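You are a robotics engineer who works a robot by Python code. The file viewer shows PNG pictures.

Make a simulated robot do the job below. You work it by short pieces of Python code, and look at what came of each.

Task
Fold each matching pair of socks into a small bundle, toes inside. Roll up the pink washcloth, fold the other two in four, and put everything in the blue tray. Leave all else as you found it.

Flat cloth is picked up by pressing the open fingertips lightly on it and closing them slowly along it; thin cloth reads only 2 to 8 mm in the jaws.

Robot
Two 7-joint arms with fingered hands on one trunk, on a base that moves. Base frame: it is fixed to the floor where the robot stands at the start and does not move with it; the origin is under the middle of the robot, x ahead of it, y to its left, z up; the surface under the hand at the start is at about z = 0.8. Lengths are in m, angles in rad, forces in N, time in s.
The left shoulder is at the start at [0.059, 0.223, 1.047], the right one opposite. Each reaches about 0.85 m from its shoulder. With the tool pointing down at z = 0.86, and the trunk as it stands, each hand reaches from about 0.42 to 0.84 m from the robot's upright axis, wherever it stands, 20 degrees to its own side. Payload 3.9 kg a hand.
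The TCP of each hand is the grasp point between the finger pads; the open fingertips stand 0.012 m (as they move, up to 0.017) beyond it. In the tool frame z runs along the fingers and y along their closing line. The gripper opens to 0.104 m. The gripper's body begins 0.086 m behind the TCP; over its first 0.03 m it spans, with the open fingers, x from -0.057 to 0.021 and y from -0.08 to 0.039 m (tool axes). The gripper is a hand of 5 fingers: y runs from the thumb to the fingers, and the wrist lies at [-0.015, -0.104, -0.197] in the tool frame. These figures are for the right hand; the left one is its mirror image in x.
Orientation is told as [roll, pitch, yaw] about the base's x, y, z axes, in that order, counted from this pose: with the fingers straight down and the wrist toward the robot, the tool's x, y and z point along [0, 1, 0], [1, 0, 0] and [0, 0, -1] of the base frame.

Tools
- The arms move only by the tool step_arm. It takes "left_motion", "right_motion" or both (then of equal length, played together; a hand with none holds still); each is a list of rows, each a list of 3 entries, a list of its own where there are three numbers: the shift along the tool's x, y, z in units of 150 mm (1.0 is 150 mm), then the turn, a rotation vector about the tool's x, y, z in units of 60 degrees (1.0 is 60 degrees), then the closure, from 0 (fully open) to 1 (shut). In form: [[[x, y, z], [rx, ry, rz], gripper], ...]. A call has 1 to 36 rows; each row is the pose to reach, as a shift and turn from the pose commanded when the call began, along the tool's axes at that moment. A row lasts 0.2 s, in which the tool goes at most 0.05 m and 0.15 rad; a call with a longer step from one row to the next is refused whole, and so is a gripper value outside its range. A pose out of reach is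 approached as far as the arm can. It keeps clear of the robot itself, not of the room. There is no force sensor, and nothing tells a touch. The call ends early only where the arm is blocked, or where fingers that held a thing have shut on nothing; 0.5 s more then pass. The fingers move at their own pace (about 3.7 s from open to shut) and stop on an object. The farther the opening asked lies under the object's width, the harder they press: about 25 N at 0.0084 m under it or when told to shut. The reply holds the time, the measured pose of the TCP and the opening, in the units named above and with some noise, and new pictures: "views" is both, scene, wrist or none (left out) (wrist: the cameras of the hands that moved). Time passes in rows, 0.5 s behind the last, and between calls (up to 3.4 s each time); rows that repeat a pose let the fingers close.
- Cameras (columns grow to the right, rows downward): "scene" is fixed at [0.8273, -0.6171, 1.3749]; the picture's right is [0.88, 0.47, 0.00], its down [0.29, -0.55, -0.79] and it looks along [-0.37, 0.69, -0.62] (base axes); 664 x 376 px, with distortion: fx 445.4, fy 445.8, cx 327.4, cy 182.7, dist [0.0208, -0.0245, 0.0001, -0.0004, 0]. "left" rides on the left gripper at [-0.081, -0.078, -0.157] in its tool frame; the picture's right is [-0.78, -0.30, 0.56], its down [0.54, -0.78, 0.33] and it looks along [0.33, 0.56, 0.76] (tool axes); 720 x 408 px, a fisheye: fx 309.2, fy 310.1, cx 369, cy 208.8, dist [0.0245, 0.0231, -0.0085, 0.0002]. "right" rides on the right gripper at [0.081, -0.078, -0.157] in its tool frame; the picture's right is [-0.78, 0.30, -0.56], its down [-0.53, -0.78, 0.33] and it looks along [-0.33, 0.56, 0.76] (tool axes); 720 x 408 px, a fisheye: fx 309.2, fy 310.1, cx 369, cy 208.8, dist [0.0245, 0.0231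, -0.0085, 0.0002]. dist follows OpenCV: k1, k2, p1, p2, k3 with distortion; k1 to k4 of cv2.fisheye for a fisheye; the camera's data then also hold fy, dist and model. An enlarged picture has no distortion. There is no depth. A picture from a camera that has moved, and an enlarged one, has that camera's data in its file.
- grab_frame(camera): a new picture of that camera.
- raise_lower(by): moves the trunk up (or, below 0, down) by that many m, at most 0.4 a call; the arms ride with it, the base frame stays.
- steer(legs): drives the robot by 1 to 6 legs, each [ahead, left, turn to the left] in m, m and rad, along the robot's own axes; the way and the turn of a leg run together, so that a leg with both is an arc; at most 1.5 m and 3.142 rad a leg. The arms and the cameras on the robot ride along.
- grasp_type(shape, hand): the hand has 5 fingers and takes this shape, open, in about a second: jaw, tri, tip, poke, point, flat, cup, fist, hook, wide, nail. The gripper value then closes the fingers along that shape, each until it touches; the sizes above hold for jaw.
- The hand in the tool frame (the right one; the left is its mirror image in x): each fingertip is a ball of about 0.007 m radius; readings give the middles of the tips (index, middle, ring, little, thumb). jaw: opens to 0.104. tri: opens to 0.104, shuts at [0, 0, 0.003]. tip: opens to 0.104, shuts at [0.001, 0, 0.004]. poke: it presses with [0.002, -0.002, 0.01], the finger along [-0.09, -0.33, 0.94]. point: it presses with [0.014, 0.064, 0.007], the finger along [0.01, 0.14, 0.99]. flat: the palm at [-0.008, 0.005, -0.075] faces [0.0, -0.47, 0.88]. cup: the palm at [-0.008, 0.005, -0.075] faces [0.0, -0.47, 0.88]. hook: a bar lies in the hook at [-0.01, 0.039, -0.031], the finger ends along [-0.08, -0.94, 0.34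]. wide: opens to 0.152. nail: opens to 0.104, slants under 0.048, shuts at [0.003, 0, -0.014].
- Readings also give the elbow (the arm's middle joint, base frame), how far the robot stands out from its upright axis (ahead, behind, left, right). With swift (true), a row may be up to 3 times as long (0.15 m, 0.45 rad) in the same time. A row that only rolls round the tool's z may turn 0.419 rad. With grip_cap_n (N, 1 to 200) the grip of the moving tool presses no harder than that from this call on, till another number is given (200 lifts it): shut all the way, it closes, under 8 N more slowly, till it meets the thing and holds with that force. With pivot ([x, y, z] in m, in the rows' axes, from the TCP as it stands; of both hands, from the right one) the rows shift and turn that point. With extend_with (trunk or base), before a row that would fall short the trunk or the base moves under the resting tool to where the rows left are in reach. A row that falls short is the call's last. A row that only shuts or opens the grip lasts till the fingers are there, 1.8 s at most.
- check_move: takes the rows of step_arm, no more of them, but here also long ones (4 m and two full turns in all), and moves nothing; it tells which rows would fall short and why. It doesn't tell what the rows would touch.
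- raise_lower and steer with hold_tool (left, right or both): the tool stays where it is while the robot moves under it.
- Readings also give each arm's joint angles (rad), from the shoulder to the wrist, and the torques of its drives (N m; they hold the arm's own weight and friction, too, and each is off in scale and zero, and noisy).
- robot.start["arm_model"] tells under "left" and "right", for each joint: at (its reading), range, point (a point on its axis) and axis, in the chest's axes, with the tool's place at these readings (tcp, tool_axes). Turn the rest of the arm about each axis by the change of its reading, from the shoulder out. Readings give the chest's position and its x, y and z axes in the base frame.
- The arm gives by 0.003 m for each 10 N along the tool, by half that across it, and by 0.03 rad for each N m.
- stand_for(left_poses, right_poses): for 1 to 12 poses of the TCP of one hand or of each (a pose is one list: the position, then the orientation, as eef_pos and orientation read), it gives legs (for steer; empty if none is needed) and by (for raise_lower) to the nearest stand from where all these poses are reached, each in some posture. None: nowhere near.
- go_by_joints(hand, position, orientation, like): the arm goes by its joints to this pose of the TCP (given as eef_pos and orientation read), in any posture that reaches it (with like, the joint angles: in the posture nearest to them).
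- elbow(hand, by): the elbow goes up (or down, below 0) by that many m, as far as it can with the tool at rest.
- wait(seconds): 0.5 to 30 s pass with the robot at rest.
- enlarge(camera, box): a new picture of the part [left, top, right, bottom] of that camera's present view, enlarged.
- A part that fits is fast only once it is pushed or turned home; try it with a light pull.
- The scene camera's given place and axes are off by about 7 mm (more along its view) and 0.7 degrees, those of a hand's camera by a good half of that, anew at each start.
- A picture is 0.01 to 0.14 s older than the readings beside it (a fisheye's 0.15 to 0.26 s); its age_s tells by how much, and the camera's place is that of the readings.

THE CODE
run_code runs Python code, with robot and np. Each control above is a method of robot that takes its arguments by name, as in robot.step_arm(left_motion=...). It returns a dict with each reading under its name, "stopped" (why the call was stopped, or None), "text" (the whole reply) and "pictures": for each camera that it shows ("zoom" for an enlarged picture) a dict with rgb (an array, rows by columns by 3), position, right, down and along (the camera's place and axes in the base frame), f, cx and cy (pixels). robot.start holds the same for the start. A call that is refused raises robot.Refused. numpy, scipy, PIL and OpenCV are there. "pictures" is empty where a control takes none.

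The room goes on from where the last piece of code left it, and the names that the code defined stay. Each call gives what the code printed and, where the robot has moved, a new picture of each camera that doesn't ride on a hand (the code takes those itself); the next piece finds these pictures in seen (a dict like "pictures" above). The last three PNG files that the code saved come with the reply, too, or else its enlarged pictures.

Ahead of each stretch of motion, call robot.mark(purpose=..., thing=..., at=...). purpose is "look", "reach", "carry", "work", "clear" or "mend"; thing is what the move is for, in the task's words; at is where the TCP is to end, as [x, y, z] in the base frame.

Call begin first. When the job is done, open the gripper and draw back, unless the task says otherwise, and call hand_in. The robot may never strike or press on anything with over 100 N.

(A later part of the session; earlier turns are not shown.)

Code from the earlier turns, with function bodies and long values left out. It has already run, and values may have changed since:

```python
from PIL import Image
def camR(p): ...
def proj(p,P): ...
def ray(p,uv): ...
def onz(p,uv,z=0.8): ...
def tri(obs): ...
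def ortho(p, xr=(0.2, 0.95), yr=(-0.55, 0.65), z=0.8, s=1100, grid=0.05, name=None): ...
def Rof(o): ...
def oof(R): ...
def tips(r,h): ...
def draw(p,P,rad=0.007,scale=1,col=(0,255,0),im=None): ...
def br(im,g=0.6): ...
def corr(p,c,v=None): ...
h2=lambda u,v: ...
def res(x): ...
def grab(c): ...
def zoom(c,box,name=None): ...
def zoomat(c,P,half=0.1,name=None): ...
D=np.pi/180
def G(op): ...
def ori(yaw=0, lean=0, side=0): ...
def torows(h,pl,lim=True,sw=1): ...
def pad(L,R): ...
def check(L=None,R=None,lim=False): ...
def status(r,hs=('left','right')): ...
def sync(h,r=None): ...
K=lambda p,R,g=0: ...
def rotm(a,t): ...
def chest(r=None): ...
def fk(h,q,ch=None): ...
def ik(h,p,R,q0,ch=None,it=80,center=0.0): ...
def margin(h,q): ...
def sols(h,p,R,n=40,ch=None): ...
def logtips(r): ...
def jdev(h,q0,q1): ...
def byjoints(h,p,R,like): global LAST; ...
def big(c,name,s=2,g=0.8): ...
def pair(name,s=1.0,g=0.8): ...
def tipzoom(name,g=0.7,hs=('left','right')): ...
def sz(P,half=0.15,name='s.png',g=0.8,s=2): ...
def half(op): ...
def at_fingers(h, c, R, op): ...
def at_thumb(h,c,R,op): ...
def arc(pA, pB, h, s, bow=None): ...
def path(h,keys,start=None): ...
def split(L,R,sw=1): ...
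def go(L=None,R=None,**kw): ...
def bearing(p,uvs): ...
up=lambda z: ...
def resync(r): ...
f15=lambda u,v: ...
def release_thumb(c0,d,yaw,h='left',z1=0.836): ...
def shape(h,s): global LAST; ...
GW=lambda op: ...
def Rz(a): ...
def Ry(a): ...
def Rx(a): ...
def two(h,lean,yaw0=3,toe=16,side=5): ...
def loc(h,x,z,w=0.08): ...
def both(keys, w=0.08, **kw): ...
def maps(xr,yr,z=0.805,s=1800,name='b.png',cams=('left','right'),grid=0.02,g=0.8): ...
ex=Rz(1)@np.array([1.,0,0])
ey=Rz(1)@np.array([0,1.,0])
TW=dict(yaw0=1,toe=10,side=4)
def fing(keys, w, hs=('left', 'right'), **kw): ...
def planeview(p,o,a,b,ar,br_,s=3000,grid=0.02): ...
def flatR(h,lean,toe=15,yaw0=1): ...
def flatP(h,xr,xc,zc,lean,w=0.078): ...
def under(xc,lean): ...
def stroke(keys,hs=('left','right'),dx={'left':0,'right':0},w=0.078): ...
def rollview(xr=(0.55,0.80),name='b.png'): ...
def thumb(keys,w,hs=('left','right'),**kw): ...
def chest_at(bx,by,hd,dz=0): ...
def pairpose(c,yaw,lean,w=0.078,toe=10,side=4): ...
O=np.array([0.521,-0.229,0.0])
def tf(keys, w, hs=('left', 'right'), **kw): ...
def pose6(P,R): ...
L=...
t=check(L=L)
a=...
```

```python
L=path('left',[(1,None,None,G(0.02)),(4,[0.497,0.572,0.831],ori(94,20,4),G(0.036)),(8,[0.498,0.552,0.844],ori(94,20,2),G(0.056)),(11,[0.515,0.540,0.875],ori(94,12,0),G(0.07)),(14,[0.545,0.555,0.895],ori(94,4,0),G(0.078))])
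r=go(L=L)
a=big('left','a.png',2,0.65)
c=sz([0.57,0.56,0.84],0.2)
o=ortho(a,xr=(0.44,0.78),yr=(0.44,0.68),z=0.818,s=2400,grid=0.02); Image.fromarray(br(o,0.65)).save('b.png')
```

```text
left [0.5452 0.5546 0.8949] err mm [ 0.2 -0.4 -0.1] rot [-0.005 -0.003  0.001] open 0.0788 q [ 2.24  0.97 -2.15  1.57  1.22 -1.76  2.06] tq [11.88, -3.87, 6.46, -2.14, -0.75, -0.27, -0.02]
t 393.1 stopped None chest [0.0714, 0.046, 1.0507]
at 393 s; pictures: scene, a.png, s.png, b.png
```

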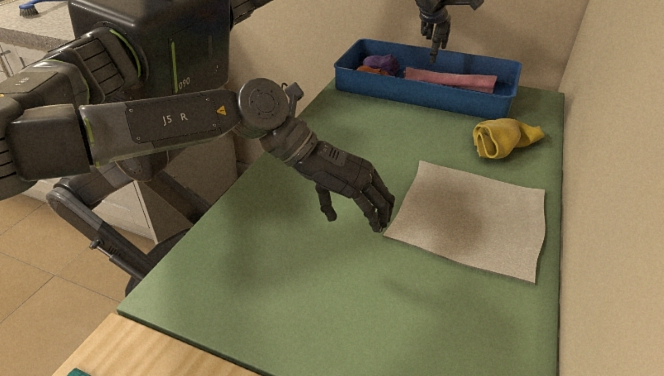

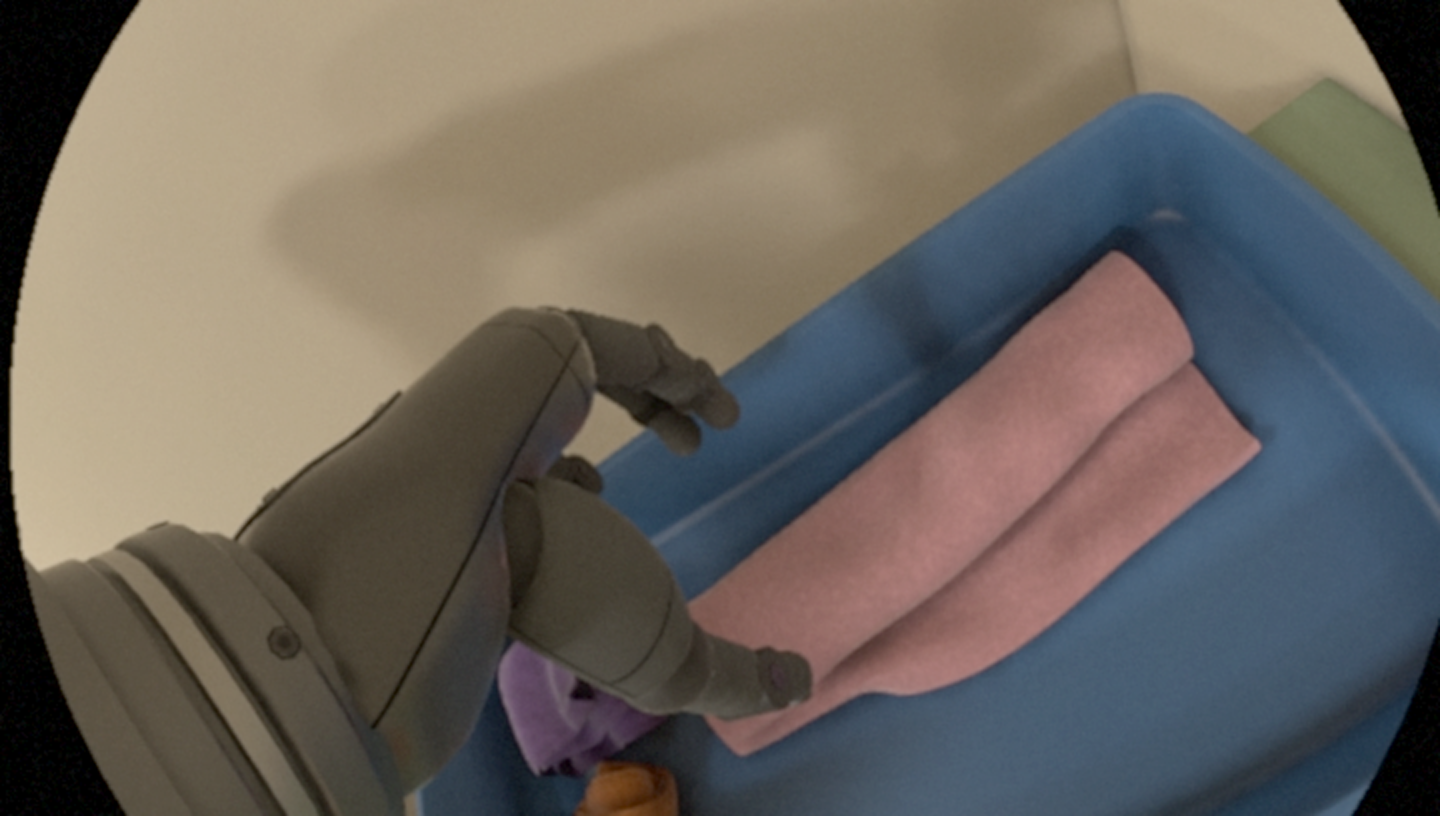

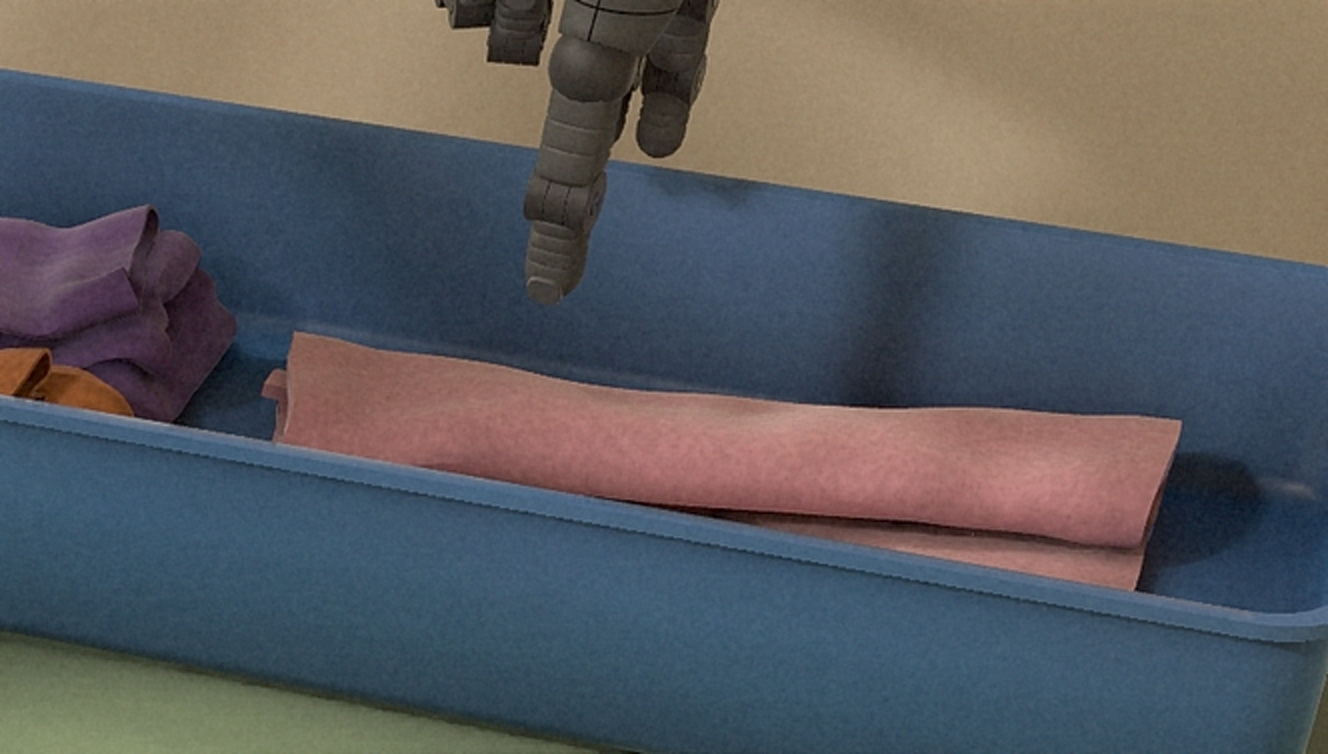

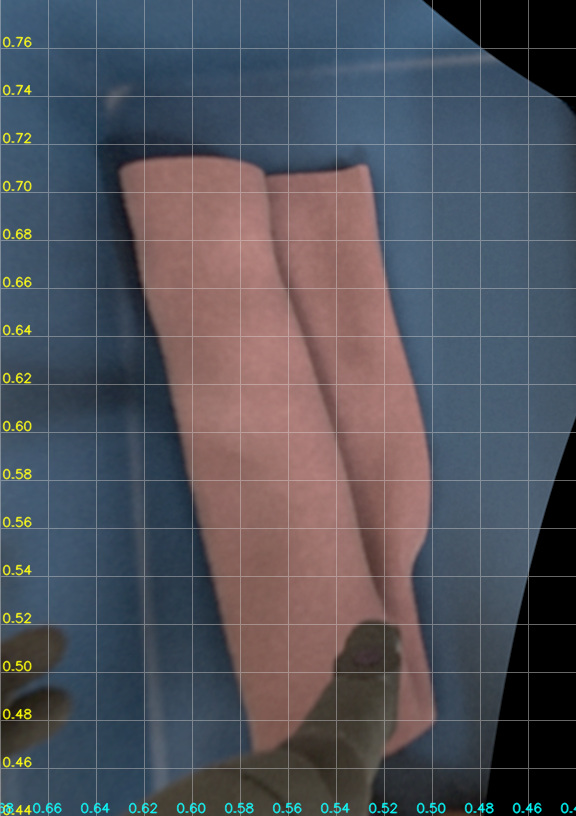

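```python
def tf1(h,T,yaw,keys):
    # keys: (row, thumb s, thumb z, fingers s, fingers z) along the closing direction from T
    u=Rz(yaw)@np.array([1.,0,0]); ks=[]
    for t,ts,tz,fs,fz in keys:
        op=np.hypot(fs-ts,fz-tz)-0.0144; l=np.arctan2(fz-tz,fs-ts)/D+0.6; R=ori(yaw,l,0)
        c=np.array([T[0],T[1],0])+u*(ts+fs)/2+up((tz+fz)/2); ks.append((t,c-R@np.array([0,0,0.0035]),R,G(op)))
    return path(h,ks)
robot.mark(purpose='mend',thing='pink washcloth',at=[0.625,0.566,0.82])
shape('left','jaw')
T=(0.635,0.519)
L=tf1('left',T,101,[(6,-0.002,0.852,0.096,0.858),(9,0,0.824,0.096,0.827),(11,0,0.8155,0.096,0.8185)])
t=check(L=L)
if 'every row' in t['text']:
    r=go(L=L); print(np.round(tips(r,'left'),4))
    a=big('left','a.png',2,0.65)
    c=sz([0.60,0.56,0.84],0.2)
```

```text
jaw 0.0985 [[-0.0054, 0.058, 0.0034], [0.0109, 0.0578, 0.0044], [0.0279, 0.0516, 0.0021], [0.0441, 0.0493, -0.014], [0.0005, -0.0594, 0.002]]
every row is in reach
left fingertips at the last pose, as now bent (base frame): [[0.621, 0.623, 0.819], [0.604, 0.62, 0.818], [0.589, 0.611, 0.82], [0.574, 0.604, 0.837], [0.638, 0.507, 0.816]]
left [0.6262 0.5647 0.8207] err mm [ 0.3 -1.3  0.2] rot [ 0.001 -0.002  0.001] open 0.0832 q [ 1.94  0.7  -2.1   1.03  1.28 -1.59  2.03] tq [15.33, -0.8, 4.14, -2.56, -0.58, -0.34, -0.02]
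t 396.7 stopped None chest [0.0714, 0.0457, 1.0517]
[[0.6233 0.6128 0.8202]
 [0.6061 0.6102 0.8191]
 [0.5889 0.6071 0.823 ]
 [0.5752 0.6024 0.8365]
 [0.6358 0.5166 0.8146]]
at 397 s; pictures: scene, a.png, s.png
```

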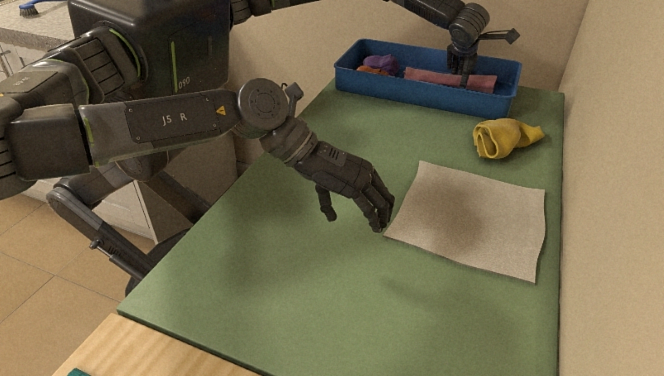

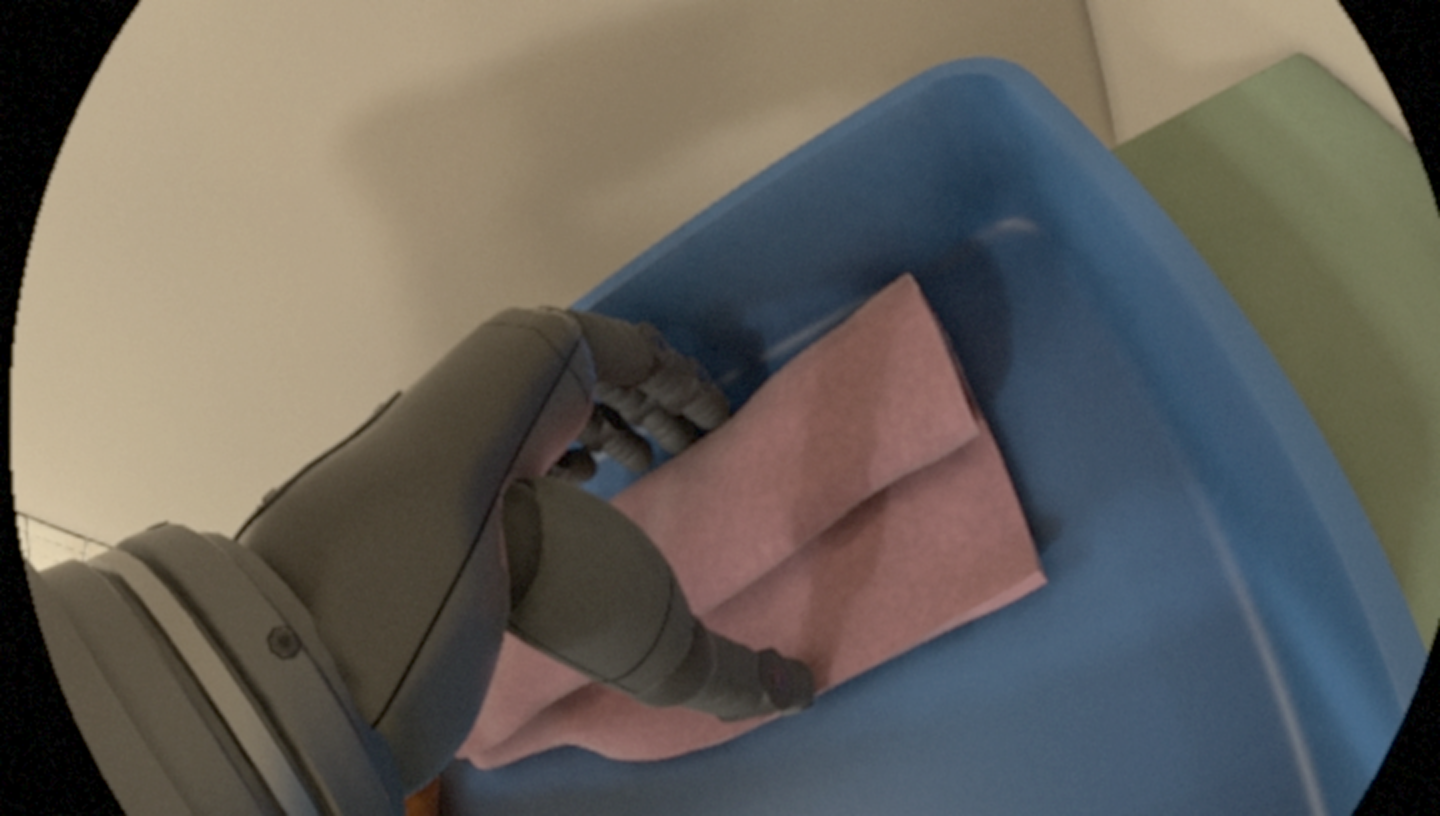

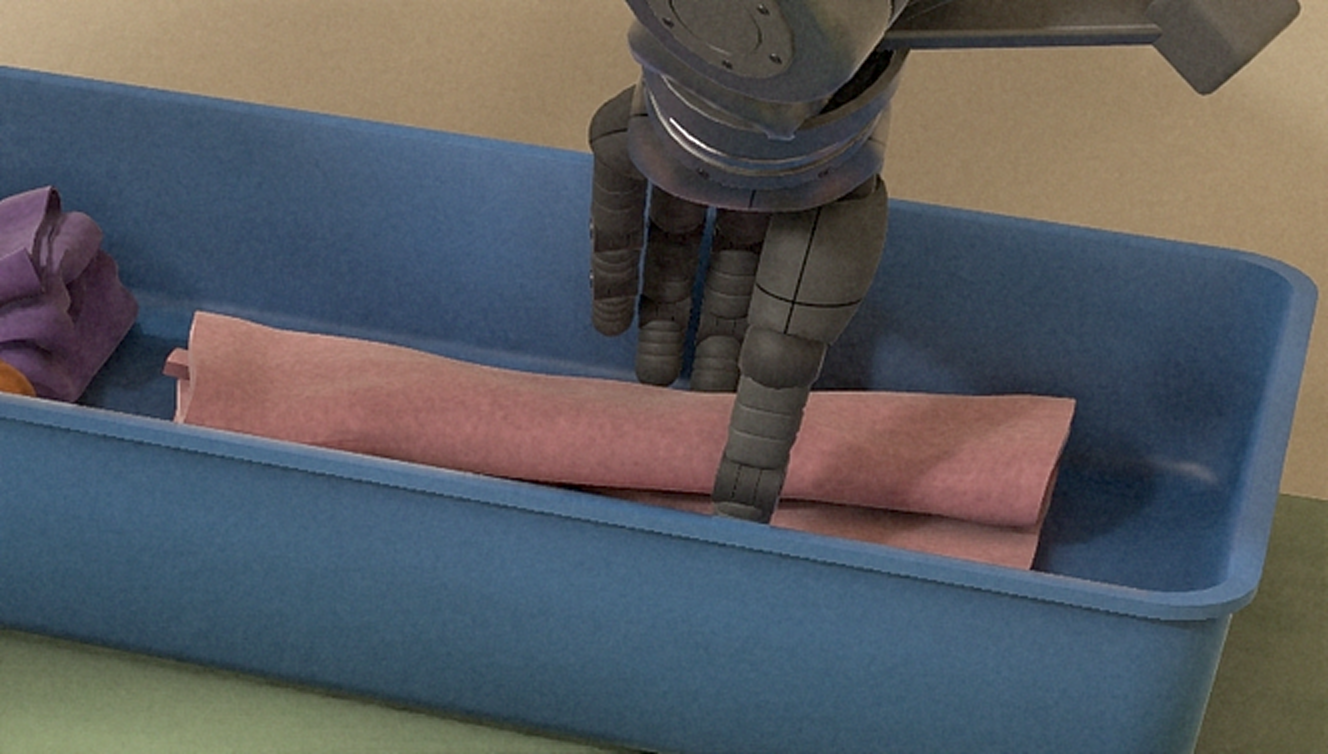

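```python
L=tf1('left',T,101,[(2,0,0.8140,0.089,0.8165),(5,0,0.8136,0.077,0.8255),(8,0,0.8136,0.063,0.832),(11,0,0.8140,0.050,0.8345)])
t=check(L=L)
if 'every row' in t['text']:
    r=go(L=L); print(np.round(tips(r,'left'),4))
    a=big('left','a.png',2,0.65)
    c=sz([0.60,0.56,0.84],0.2)
```

```text
every row is in reach
left fingertips at the last pose, as now bent (base frame): [[0.628, 0.587, 0.843], [0.611, 0.584, 0.842], [0.595, 0.58, 0.846], [0.581, 0.571, 0.859], [0.639, 0.499, 0.804]]
left [0.631  0.5406 0.8278] err mm [ 0.5 -1.6  0.3] rot [-0.002  0.002  0.001] open 0.0319 q [ 1.93  0.51 -2.25  1.04  1.16 -1.75  2.18] tq [15.48, -0.22, 3.74, -2.86, -0.66, -0.56, 0.05]
t 399.4 stopped None chest [0.0724, 0.0454, 1.0498]
[[0.6332 0.5611 0.8318]
 [0.6165 0.5606 0.8339]
 [0.6013 0.5518 0.8348]
 [0.5857 0.5461 0.8464]
 [0.6346 0.5211 0.8167]]
at 399 s; pictures: scene, a.png, s.png
```

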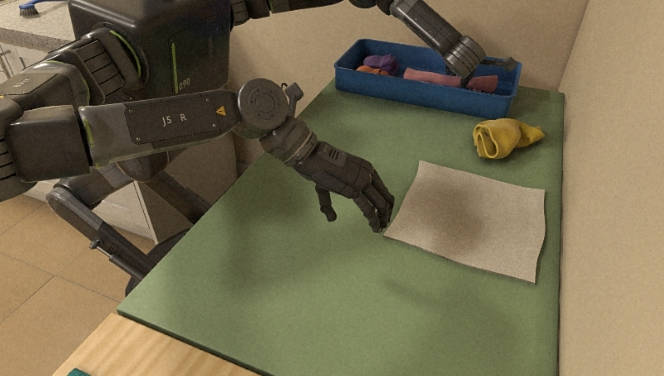

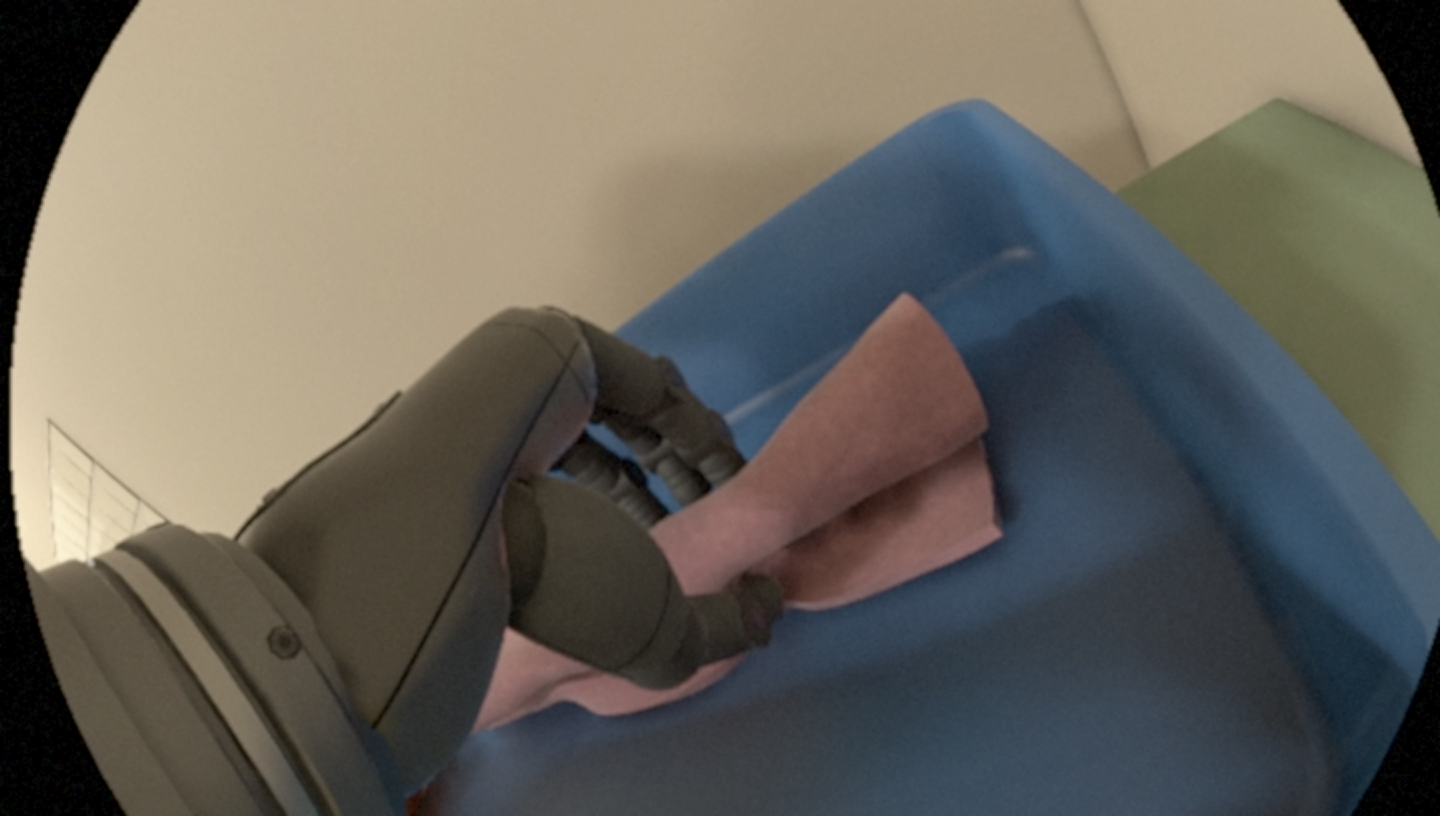

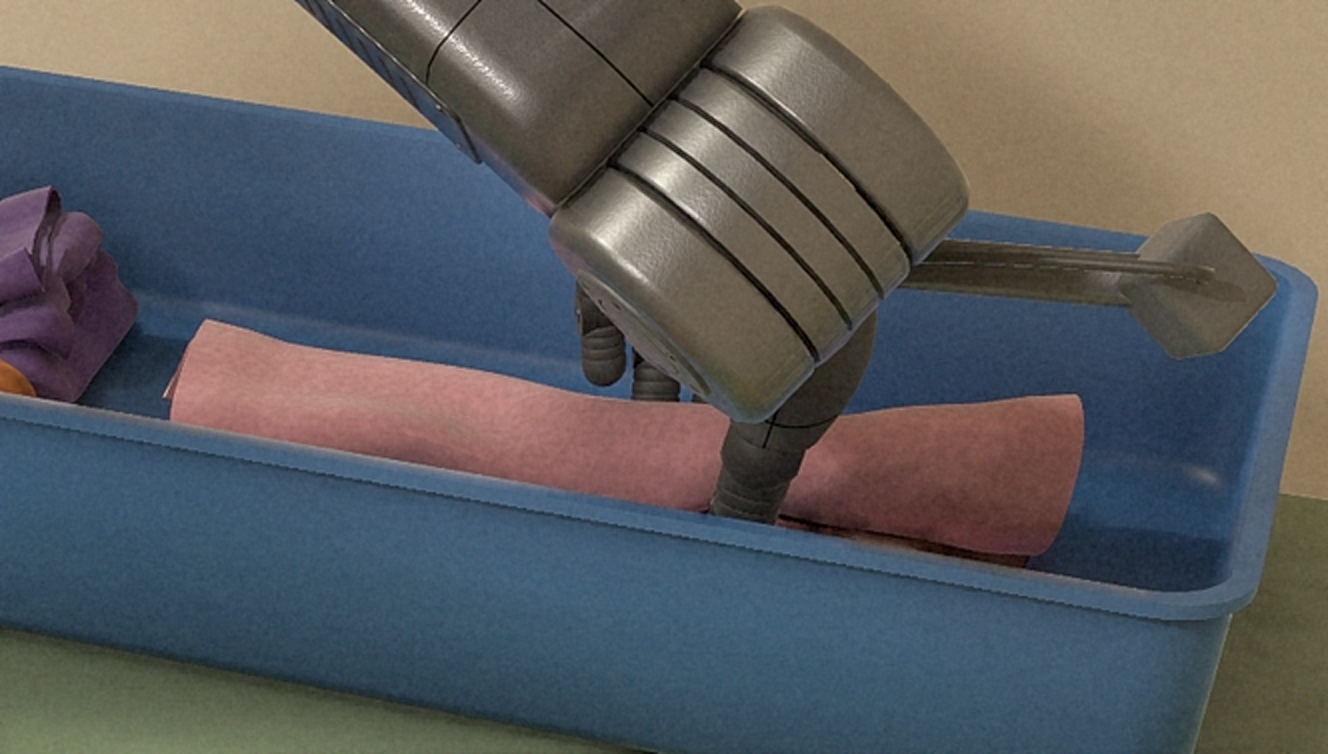

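```python
L=tf1('left',T,101,[(3,-0.015,0.820,0.036,0.8375),(6,-0.034,0.825,0.021,0.839),(9,-0.046,0.830,0.008,0.8385),(12,-0.046,0.858,0.016,0.866)])
L+=path('left',[(3,[0.61,0.525,0.90],ori(98,3,0),G(0.06))],start=dict(p=L[-1][0],R=L[-1][1],g=L[-1][2]))
t=check(L=L)
if 'every row' in t['text']:
    r=go(L=L)
    a=big('left','a.png',2,0.65)
    c=sz([0.60,0.54,0.84],0.2)
    o=ortho(a,xr=(0.44,0.78),yr=(0.42,0.66),z=0.82,s=2400,grid=0.02); Image.fromarray(br(o,0.65)).save('b.png')
```

```text
every row is in reach
left fingertips at the last pose, as now bent (base frame): [[0.614, 0.545, 0.897], [0.597, 0.546, 0.898], [0.581, 0.538, 0.901], [0.565, 0.537, 0.913], [0.613, 0.503, 0.897]]
left [0.6108 0.5241 0.8993] err mm [ 0.8 -0.9 -0.7] rot [-0.004  0.002 -0.001] open 0.0597 q [ 2.13  0.73 -2.09  1.24  1.31 -1.75  2.04] tq [13.97, -2.82, 5.05, -2.64, -0.64, -0.43, 0.05]
t 403.0 stopped None chest [0.0719, 0.0457, 1.0506]
at 403 s; pictures: scene, a.png, s.png, b.png
```

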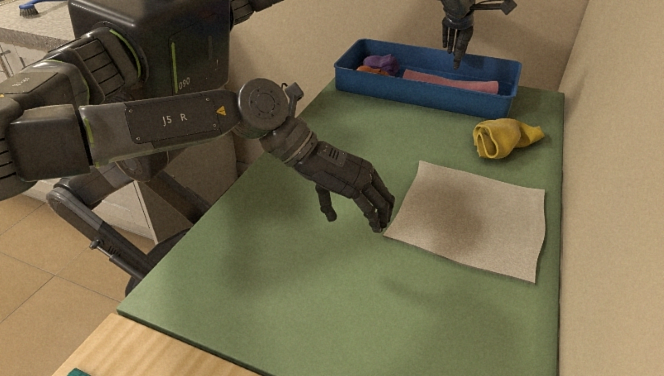

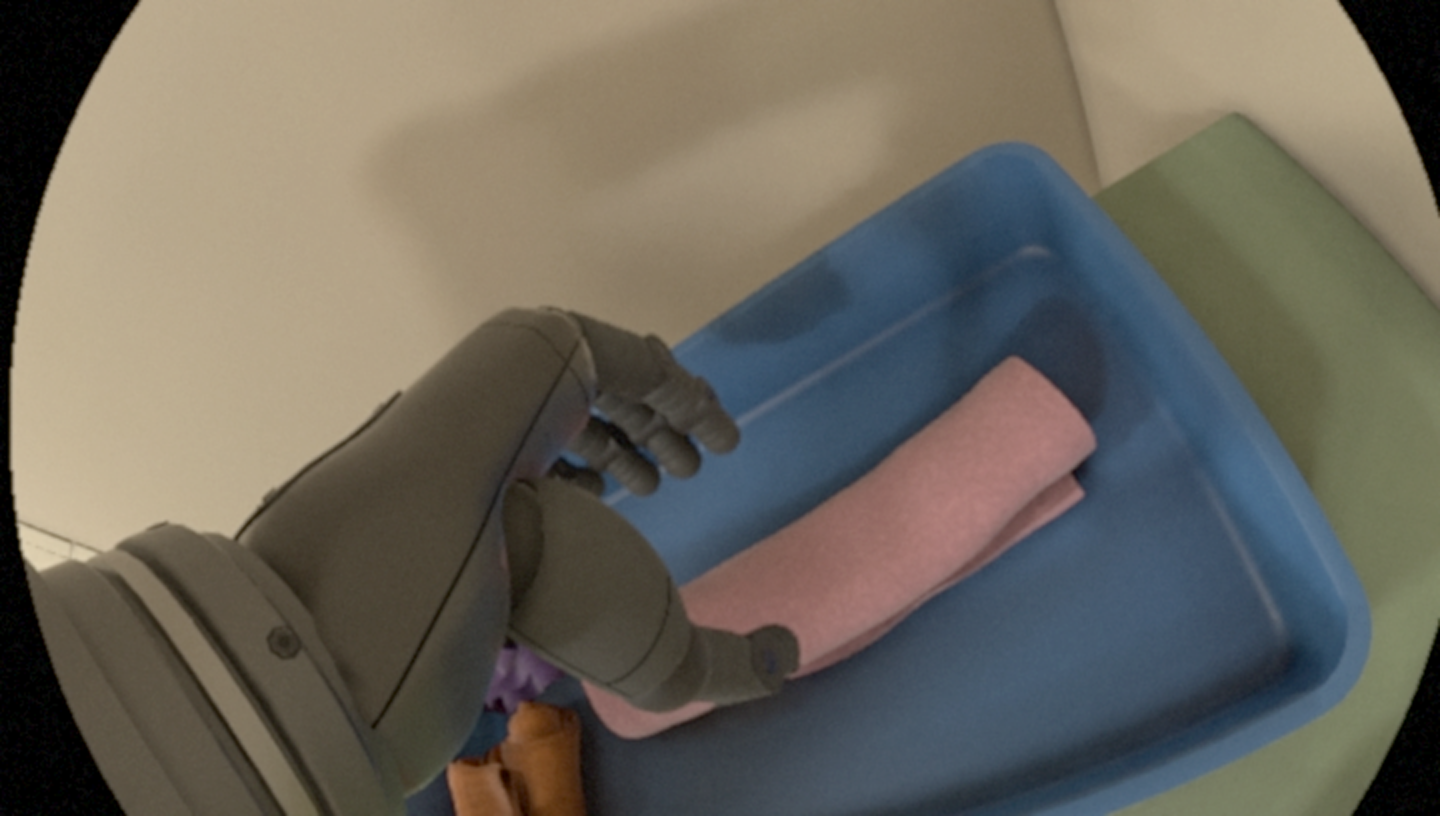

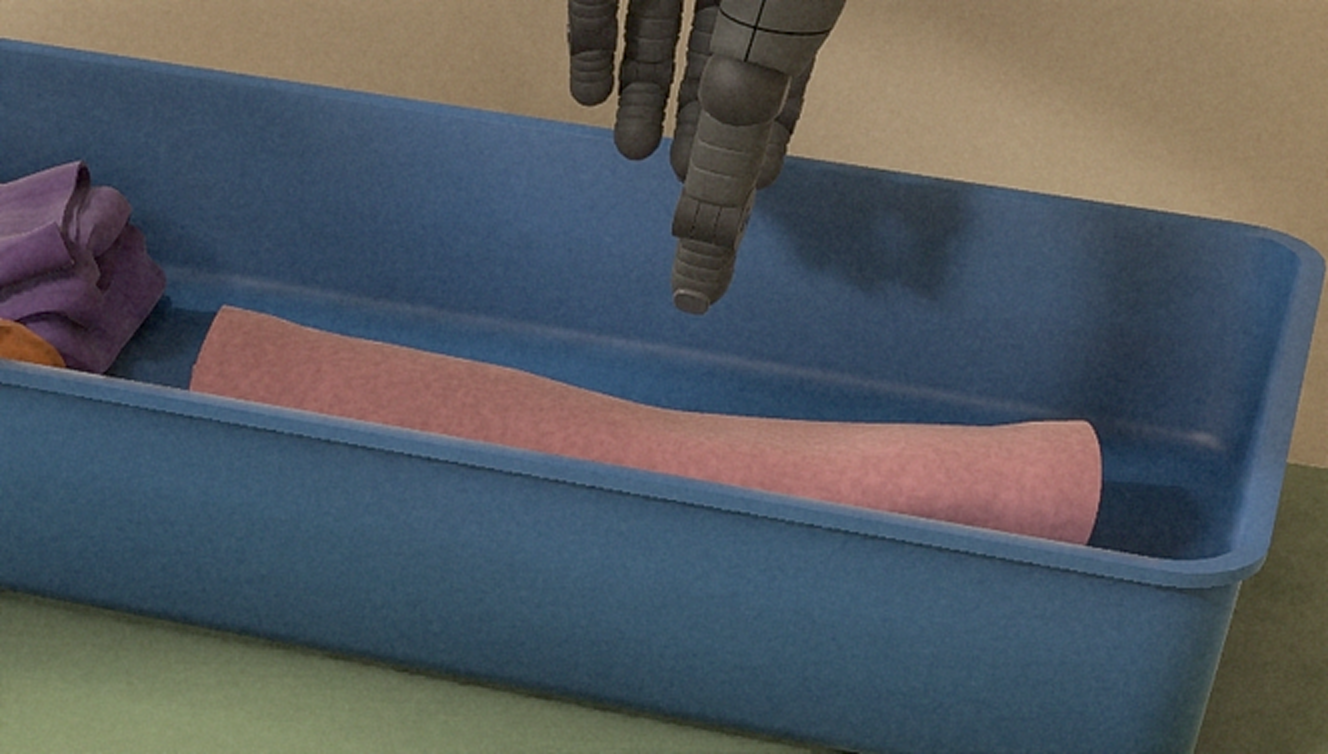

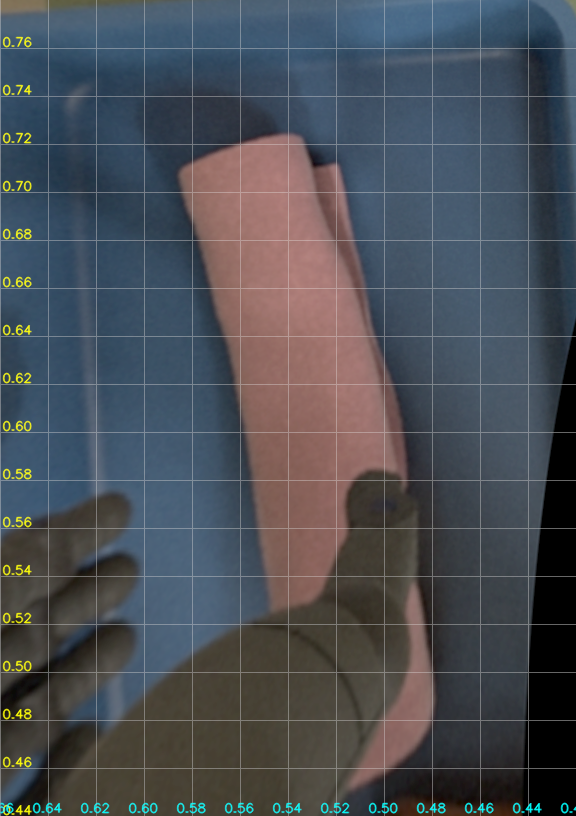

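```python
robot.mark(purpose='carry',thing='pink washcloth',at=[0.595,0.503,0.819])
L=path('left',[(11,[0.590,0.566,0.885],ori(14,0,11),G(0.102)),(14,[0.589,0.573,0.835],ori(12,0,11),0.0),(16,[0.589,0.572,0.8195],ori(11.6,0,10),0.0)])
t=check(L=L)
if 'every row' in t['text']:
    r=go(L=L); print(np.round(tips(r,'left'),4))
    a=big('left','a.png',2,0.65)
    o=ortho(a,xr=(0.42,0.78),yr=(0.40,0.66),z=0.82,s=2400,grid=0.02); Image.fromarray(br(o,0.65)).save('b.png')
```

```text
every row is in reach
left fingertips at the last pose, as now bent (base frame): [[0.627, 0.573, 0.814], [0.623, 0.59, 0.817], [0.621, 0.606, 0.824], [0.62, 0.618, 0.838], [0.552, 0.564, 0.816]]
left [0.5889 0.5712 0.8182] err mm [-0.1 -0.8 -1.3] rot [0.001 0.002 0.004] open 0.1004 q [ 2.1   1.22 -2.12  1.57  1.17 -0.88  0.63] tq [10.15, -3.54, 7.03, -1.1, -0.39, 0.47, 0.08]
t 406.9 stopped None chest [0.0711, 0.0462, 1.0509]
[[0.6466 0.5771 0.8135]
 [0.6432 0.5938 0.8157]
 [0.6414 0.6102 0.8238]
 [0.6362 0.621  0.8442]
 [0.5302 0.5587 0.8163]]
at 407 s; pictures: scene, a.png, b.png
```

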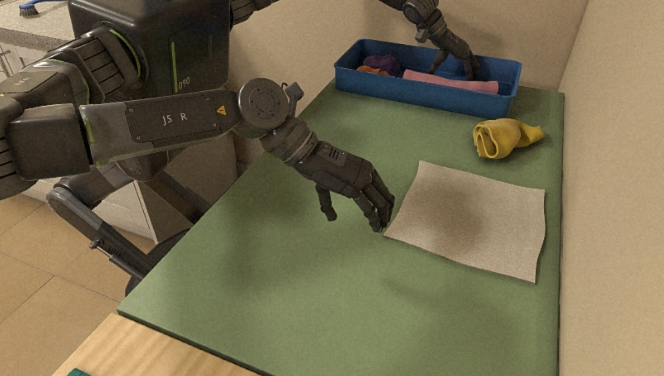

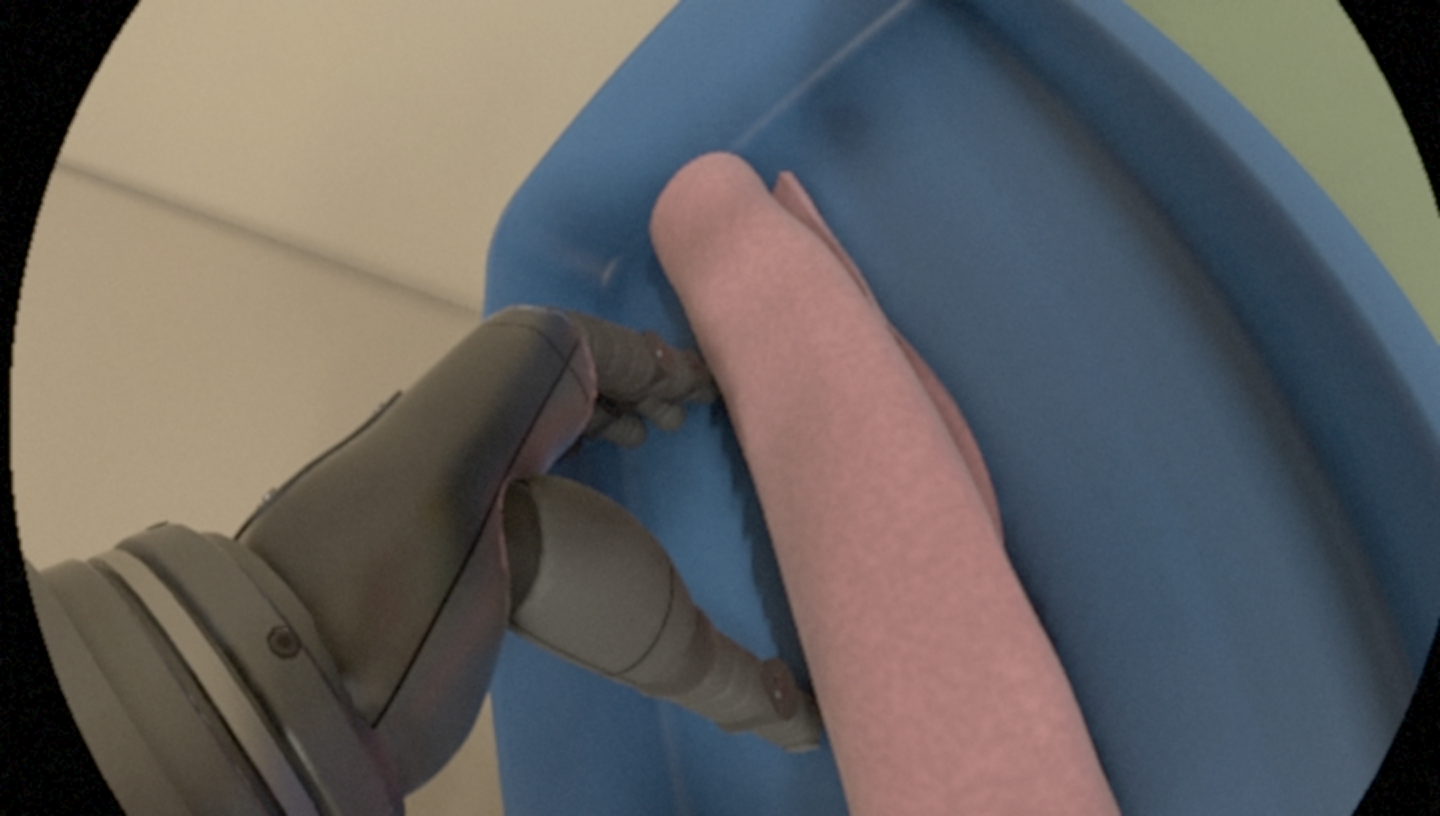

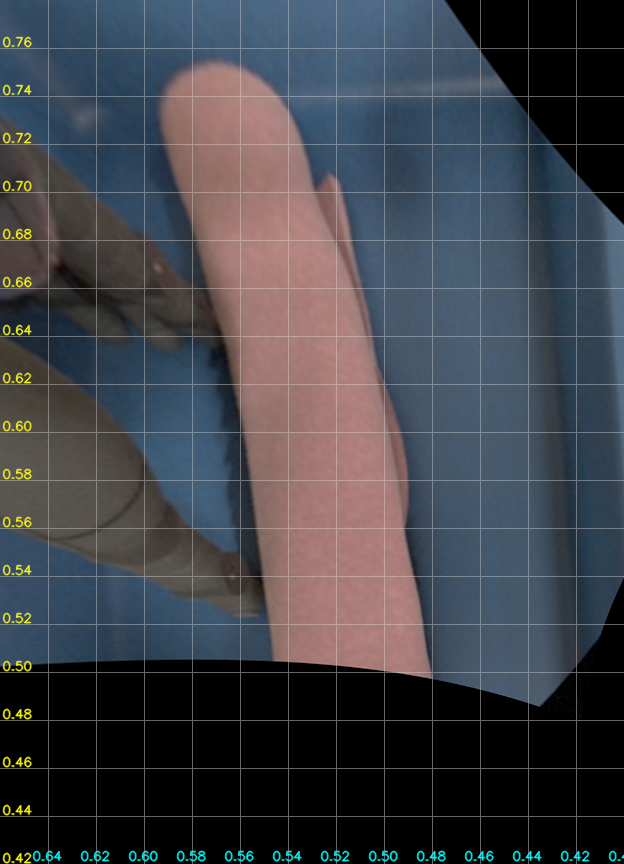

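```python
L=path('left',[(9,[0.603,0.503,0.8215],ori(7.2,0,8),0.0),(11,[0.603,0.512,0.835],ori(7.2,0,8),0.0),(15,[0.60,0.515,0.925],ori(6,0,2),0.0)])
r=go(L=L)
a=big('left','a.png',2,0.65)
o=ortho(a,xr=(0.40,0.78),yr=(0.38,0.66),z=0.822,s=2200,grid=0.02); Image.fromarray(br(o,0.65)).save('b.png')
c=sz([0.55,0.52,0.84],0.26)
```

```text
left [0.5998 0.5147 0.9248] err mm [-0.2 -0.3 -0.2] rot [-0.002  0.002 -0.004] open 0.1004 q [ 2.28  1.19 -2.02  1.57  1.47 -1.03  0.44] tq [9.68, -5.86, 7.24, -1.18, -0.27, 0.79, 0.02]
t 410.4 stopped None chest [0.0713, 0.0462, 1.0502]
at 410 s; pictures: scene, a.png, b.png, s.png
```

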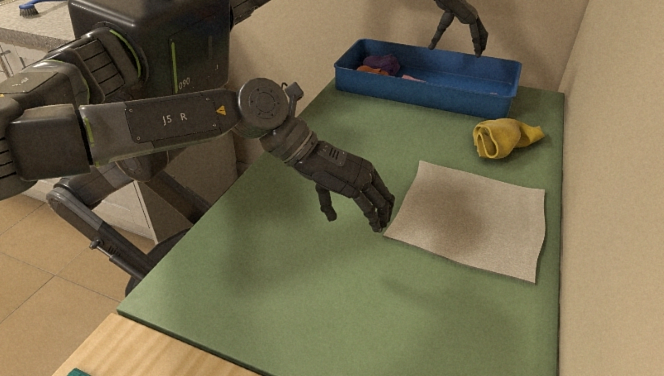

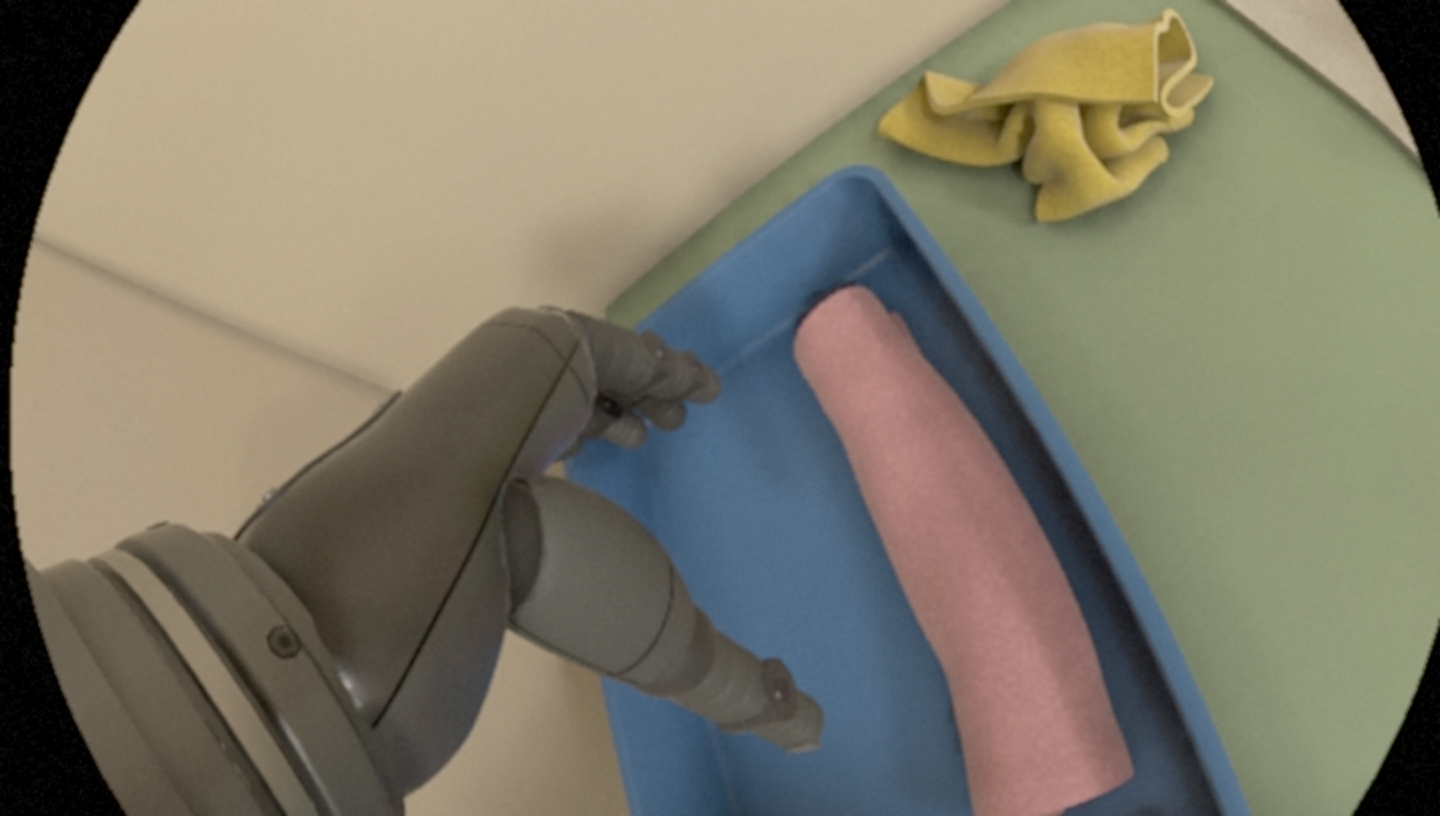

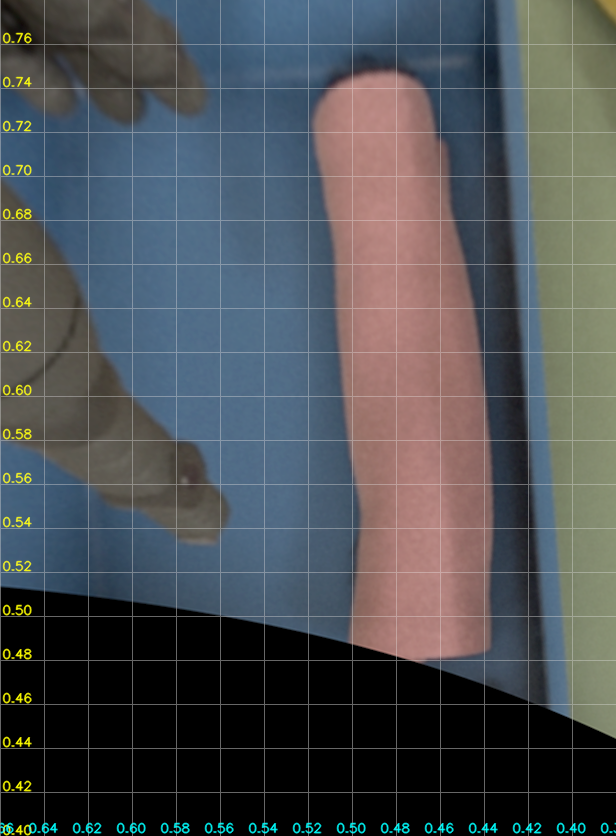

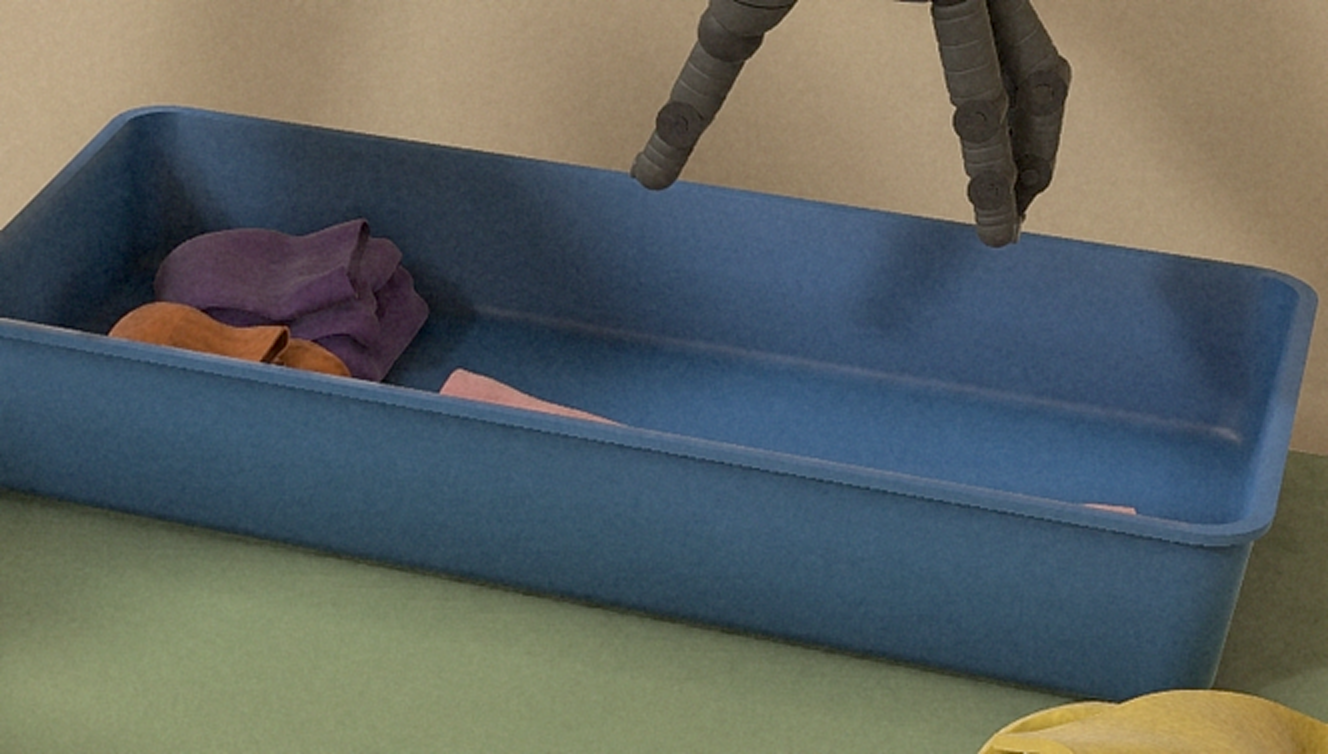

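```python
ZY2=zoomat('left',[0.79,0.33,0.83],0.12); Image.fromarray(br(ZY2['rgb'],0.7)).save('zy2.png')
def setframe(o,yaw):
    global O,ex,ey,TW
    O=np.array([o[0],o[1],0.0]); ex=Rz(yaw)@np.array([1.,0,0]); ey=Rz(yaw)@np.array([0,1.,0]); TW=dict(yaw0=yaw,toe=10,side=4)
setframe((0.7645,0.060),3.1); W=0.084
robot.mark(purpose='reach',thing='beige washcloth',at=[0.7645,0.06,0.8133])
L=path('left',[(6,[0.645,0.33,0.93],ori(0,2,0),G(0.08)),(14,loc('left',-0.012,0.885,W),two('left',3,**TW),G(0.05))])
R=path('right',[(4,None,None,None),(14,loc('right',-0.012,0.885,W),two('right',3,**TW),G(0.05))])
t=check(L=L,R=R)
if 'every row' in t['text']:
    r=go(L=L,R=R)
    maps((0.60,0.92),(-0.10,0.22),z=0.805,s=2200,name='b.png',cams=('left','right'))
    a,b=pair('p.png',1.25)
```

```text
every row is in reach
left fingertips at the last pose, as now bent (base frame): [[0.805, 0.129, 0.886], [0.807, 0.146, 0.884], [0.81, 0.163, 0.887], [0.809, 0.179, 0.905], [0.689, 0.15, 0.88]]
right fingertips at the last pose, as now bent (base frame): [[0.792, -0.01, 0.883], [0.796, -0.027, 0.882], [0.8, -0.042, 0.885], [0.804, -0.058, 0.897], [0.72, -0.033, 0.88]]
left [0.7486 0.1425 0.8855] err mm [ 0.6 -0.7  0.5] rot [ 0.003  0.002 -0.001] open 0.0501 q [ 1.99  0.3  -1.89  1.16  1.43 -0.87  0.82] tq [16.31, 1.55, 5.8, -1.79, -0.51, 0.68, 0.06]
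right [ 0.7569 -0.0247  0.8852] err mm [-0.2 -0.2  0.2] rot [-0.002  0.002  0.003] open 0.0499 q [ 1.98  0.46 -1.86  1.25  1.4  -0.88  0.78] tq [19.2, -0.09, 6.9, -1.48, -0.37, 0.62, -0.03]
t 414.5 stopped None chest [0.0736, 0.0454, 1.0495]
at 415 s; pictures: scene, zy2.png, b.png, p.png
```

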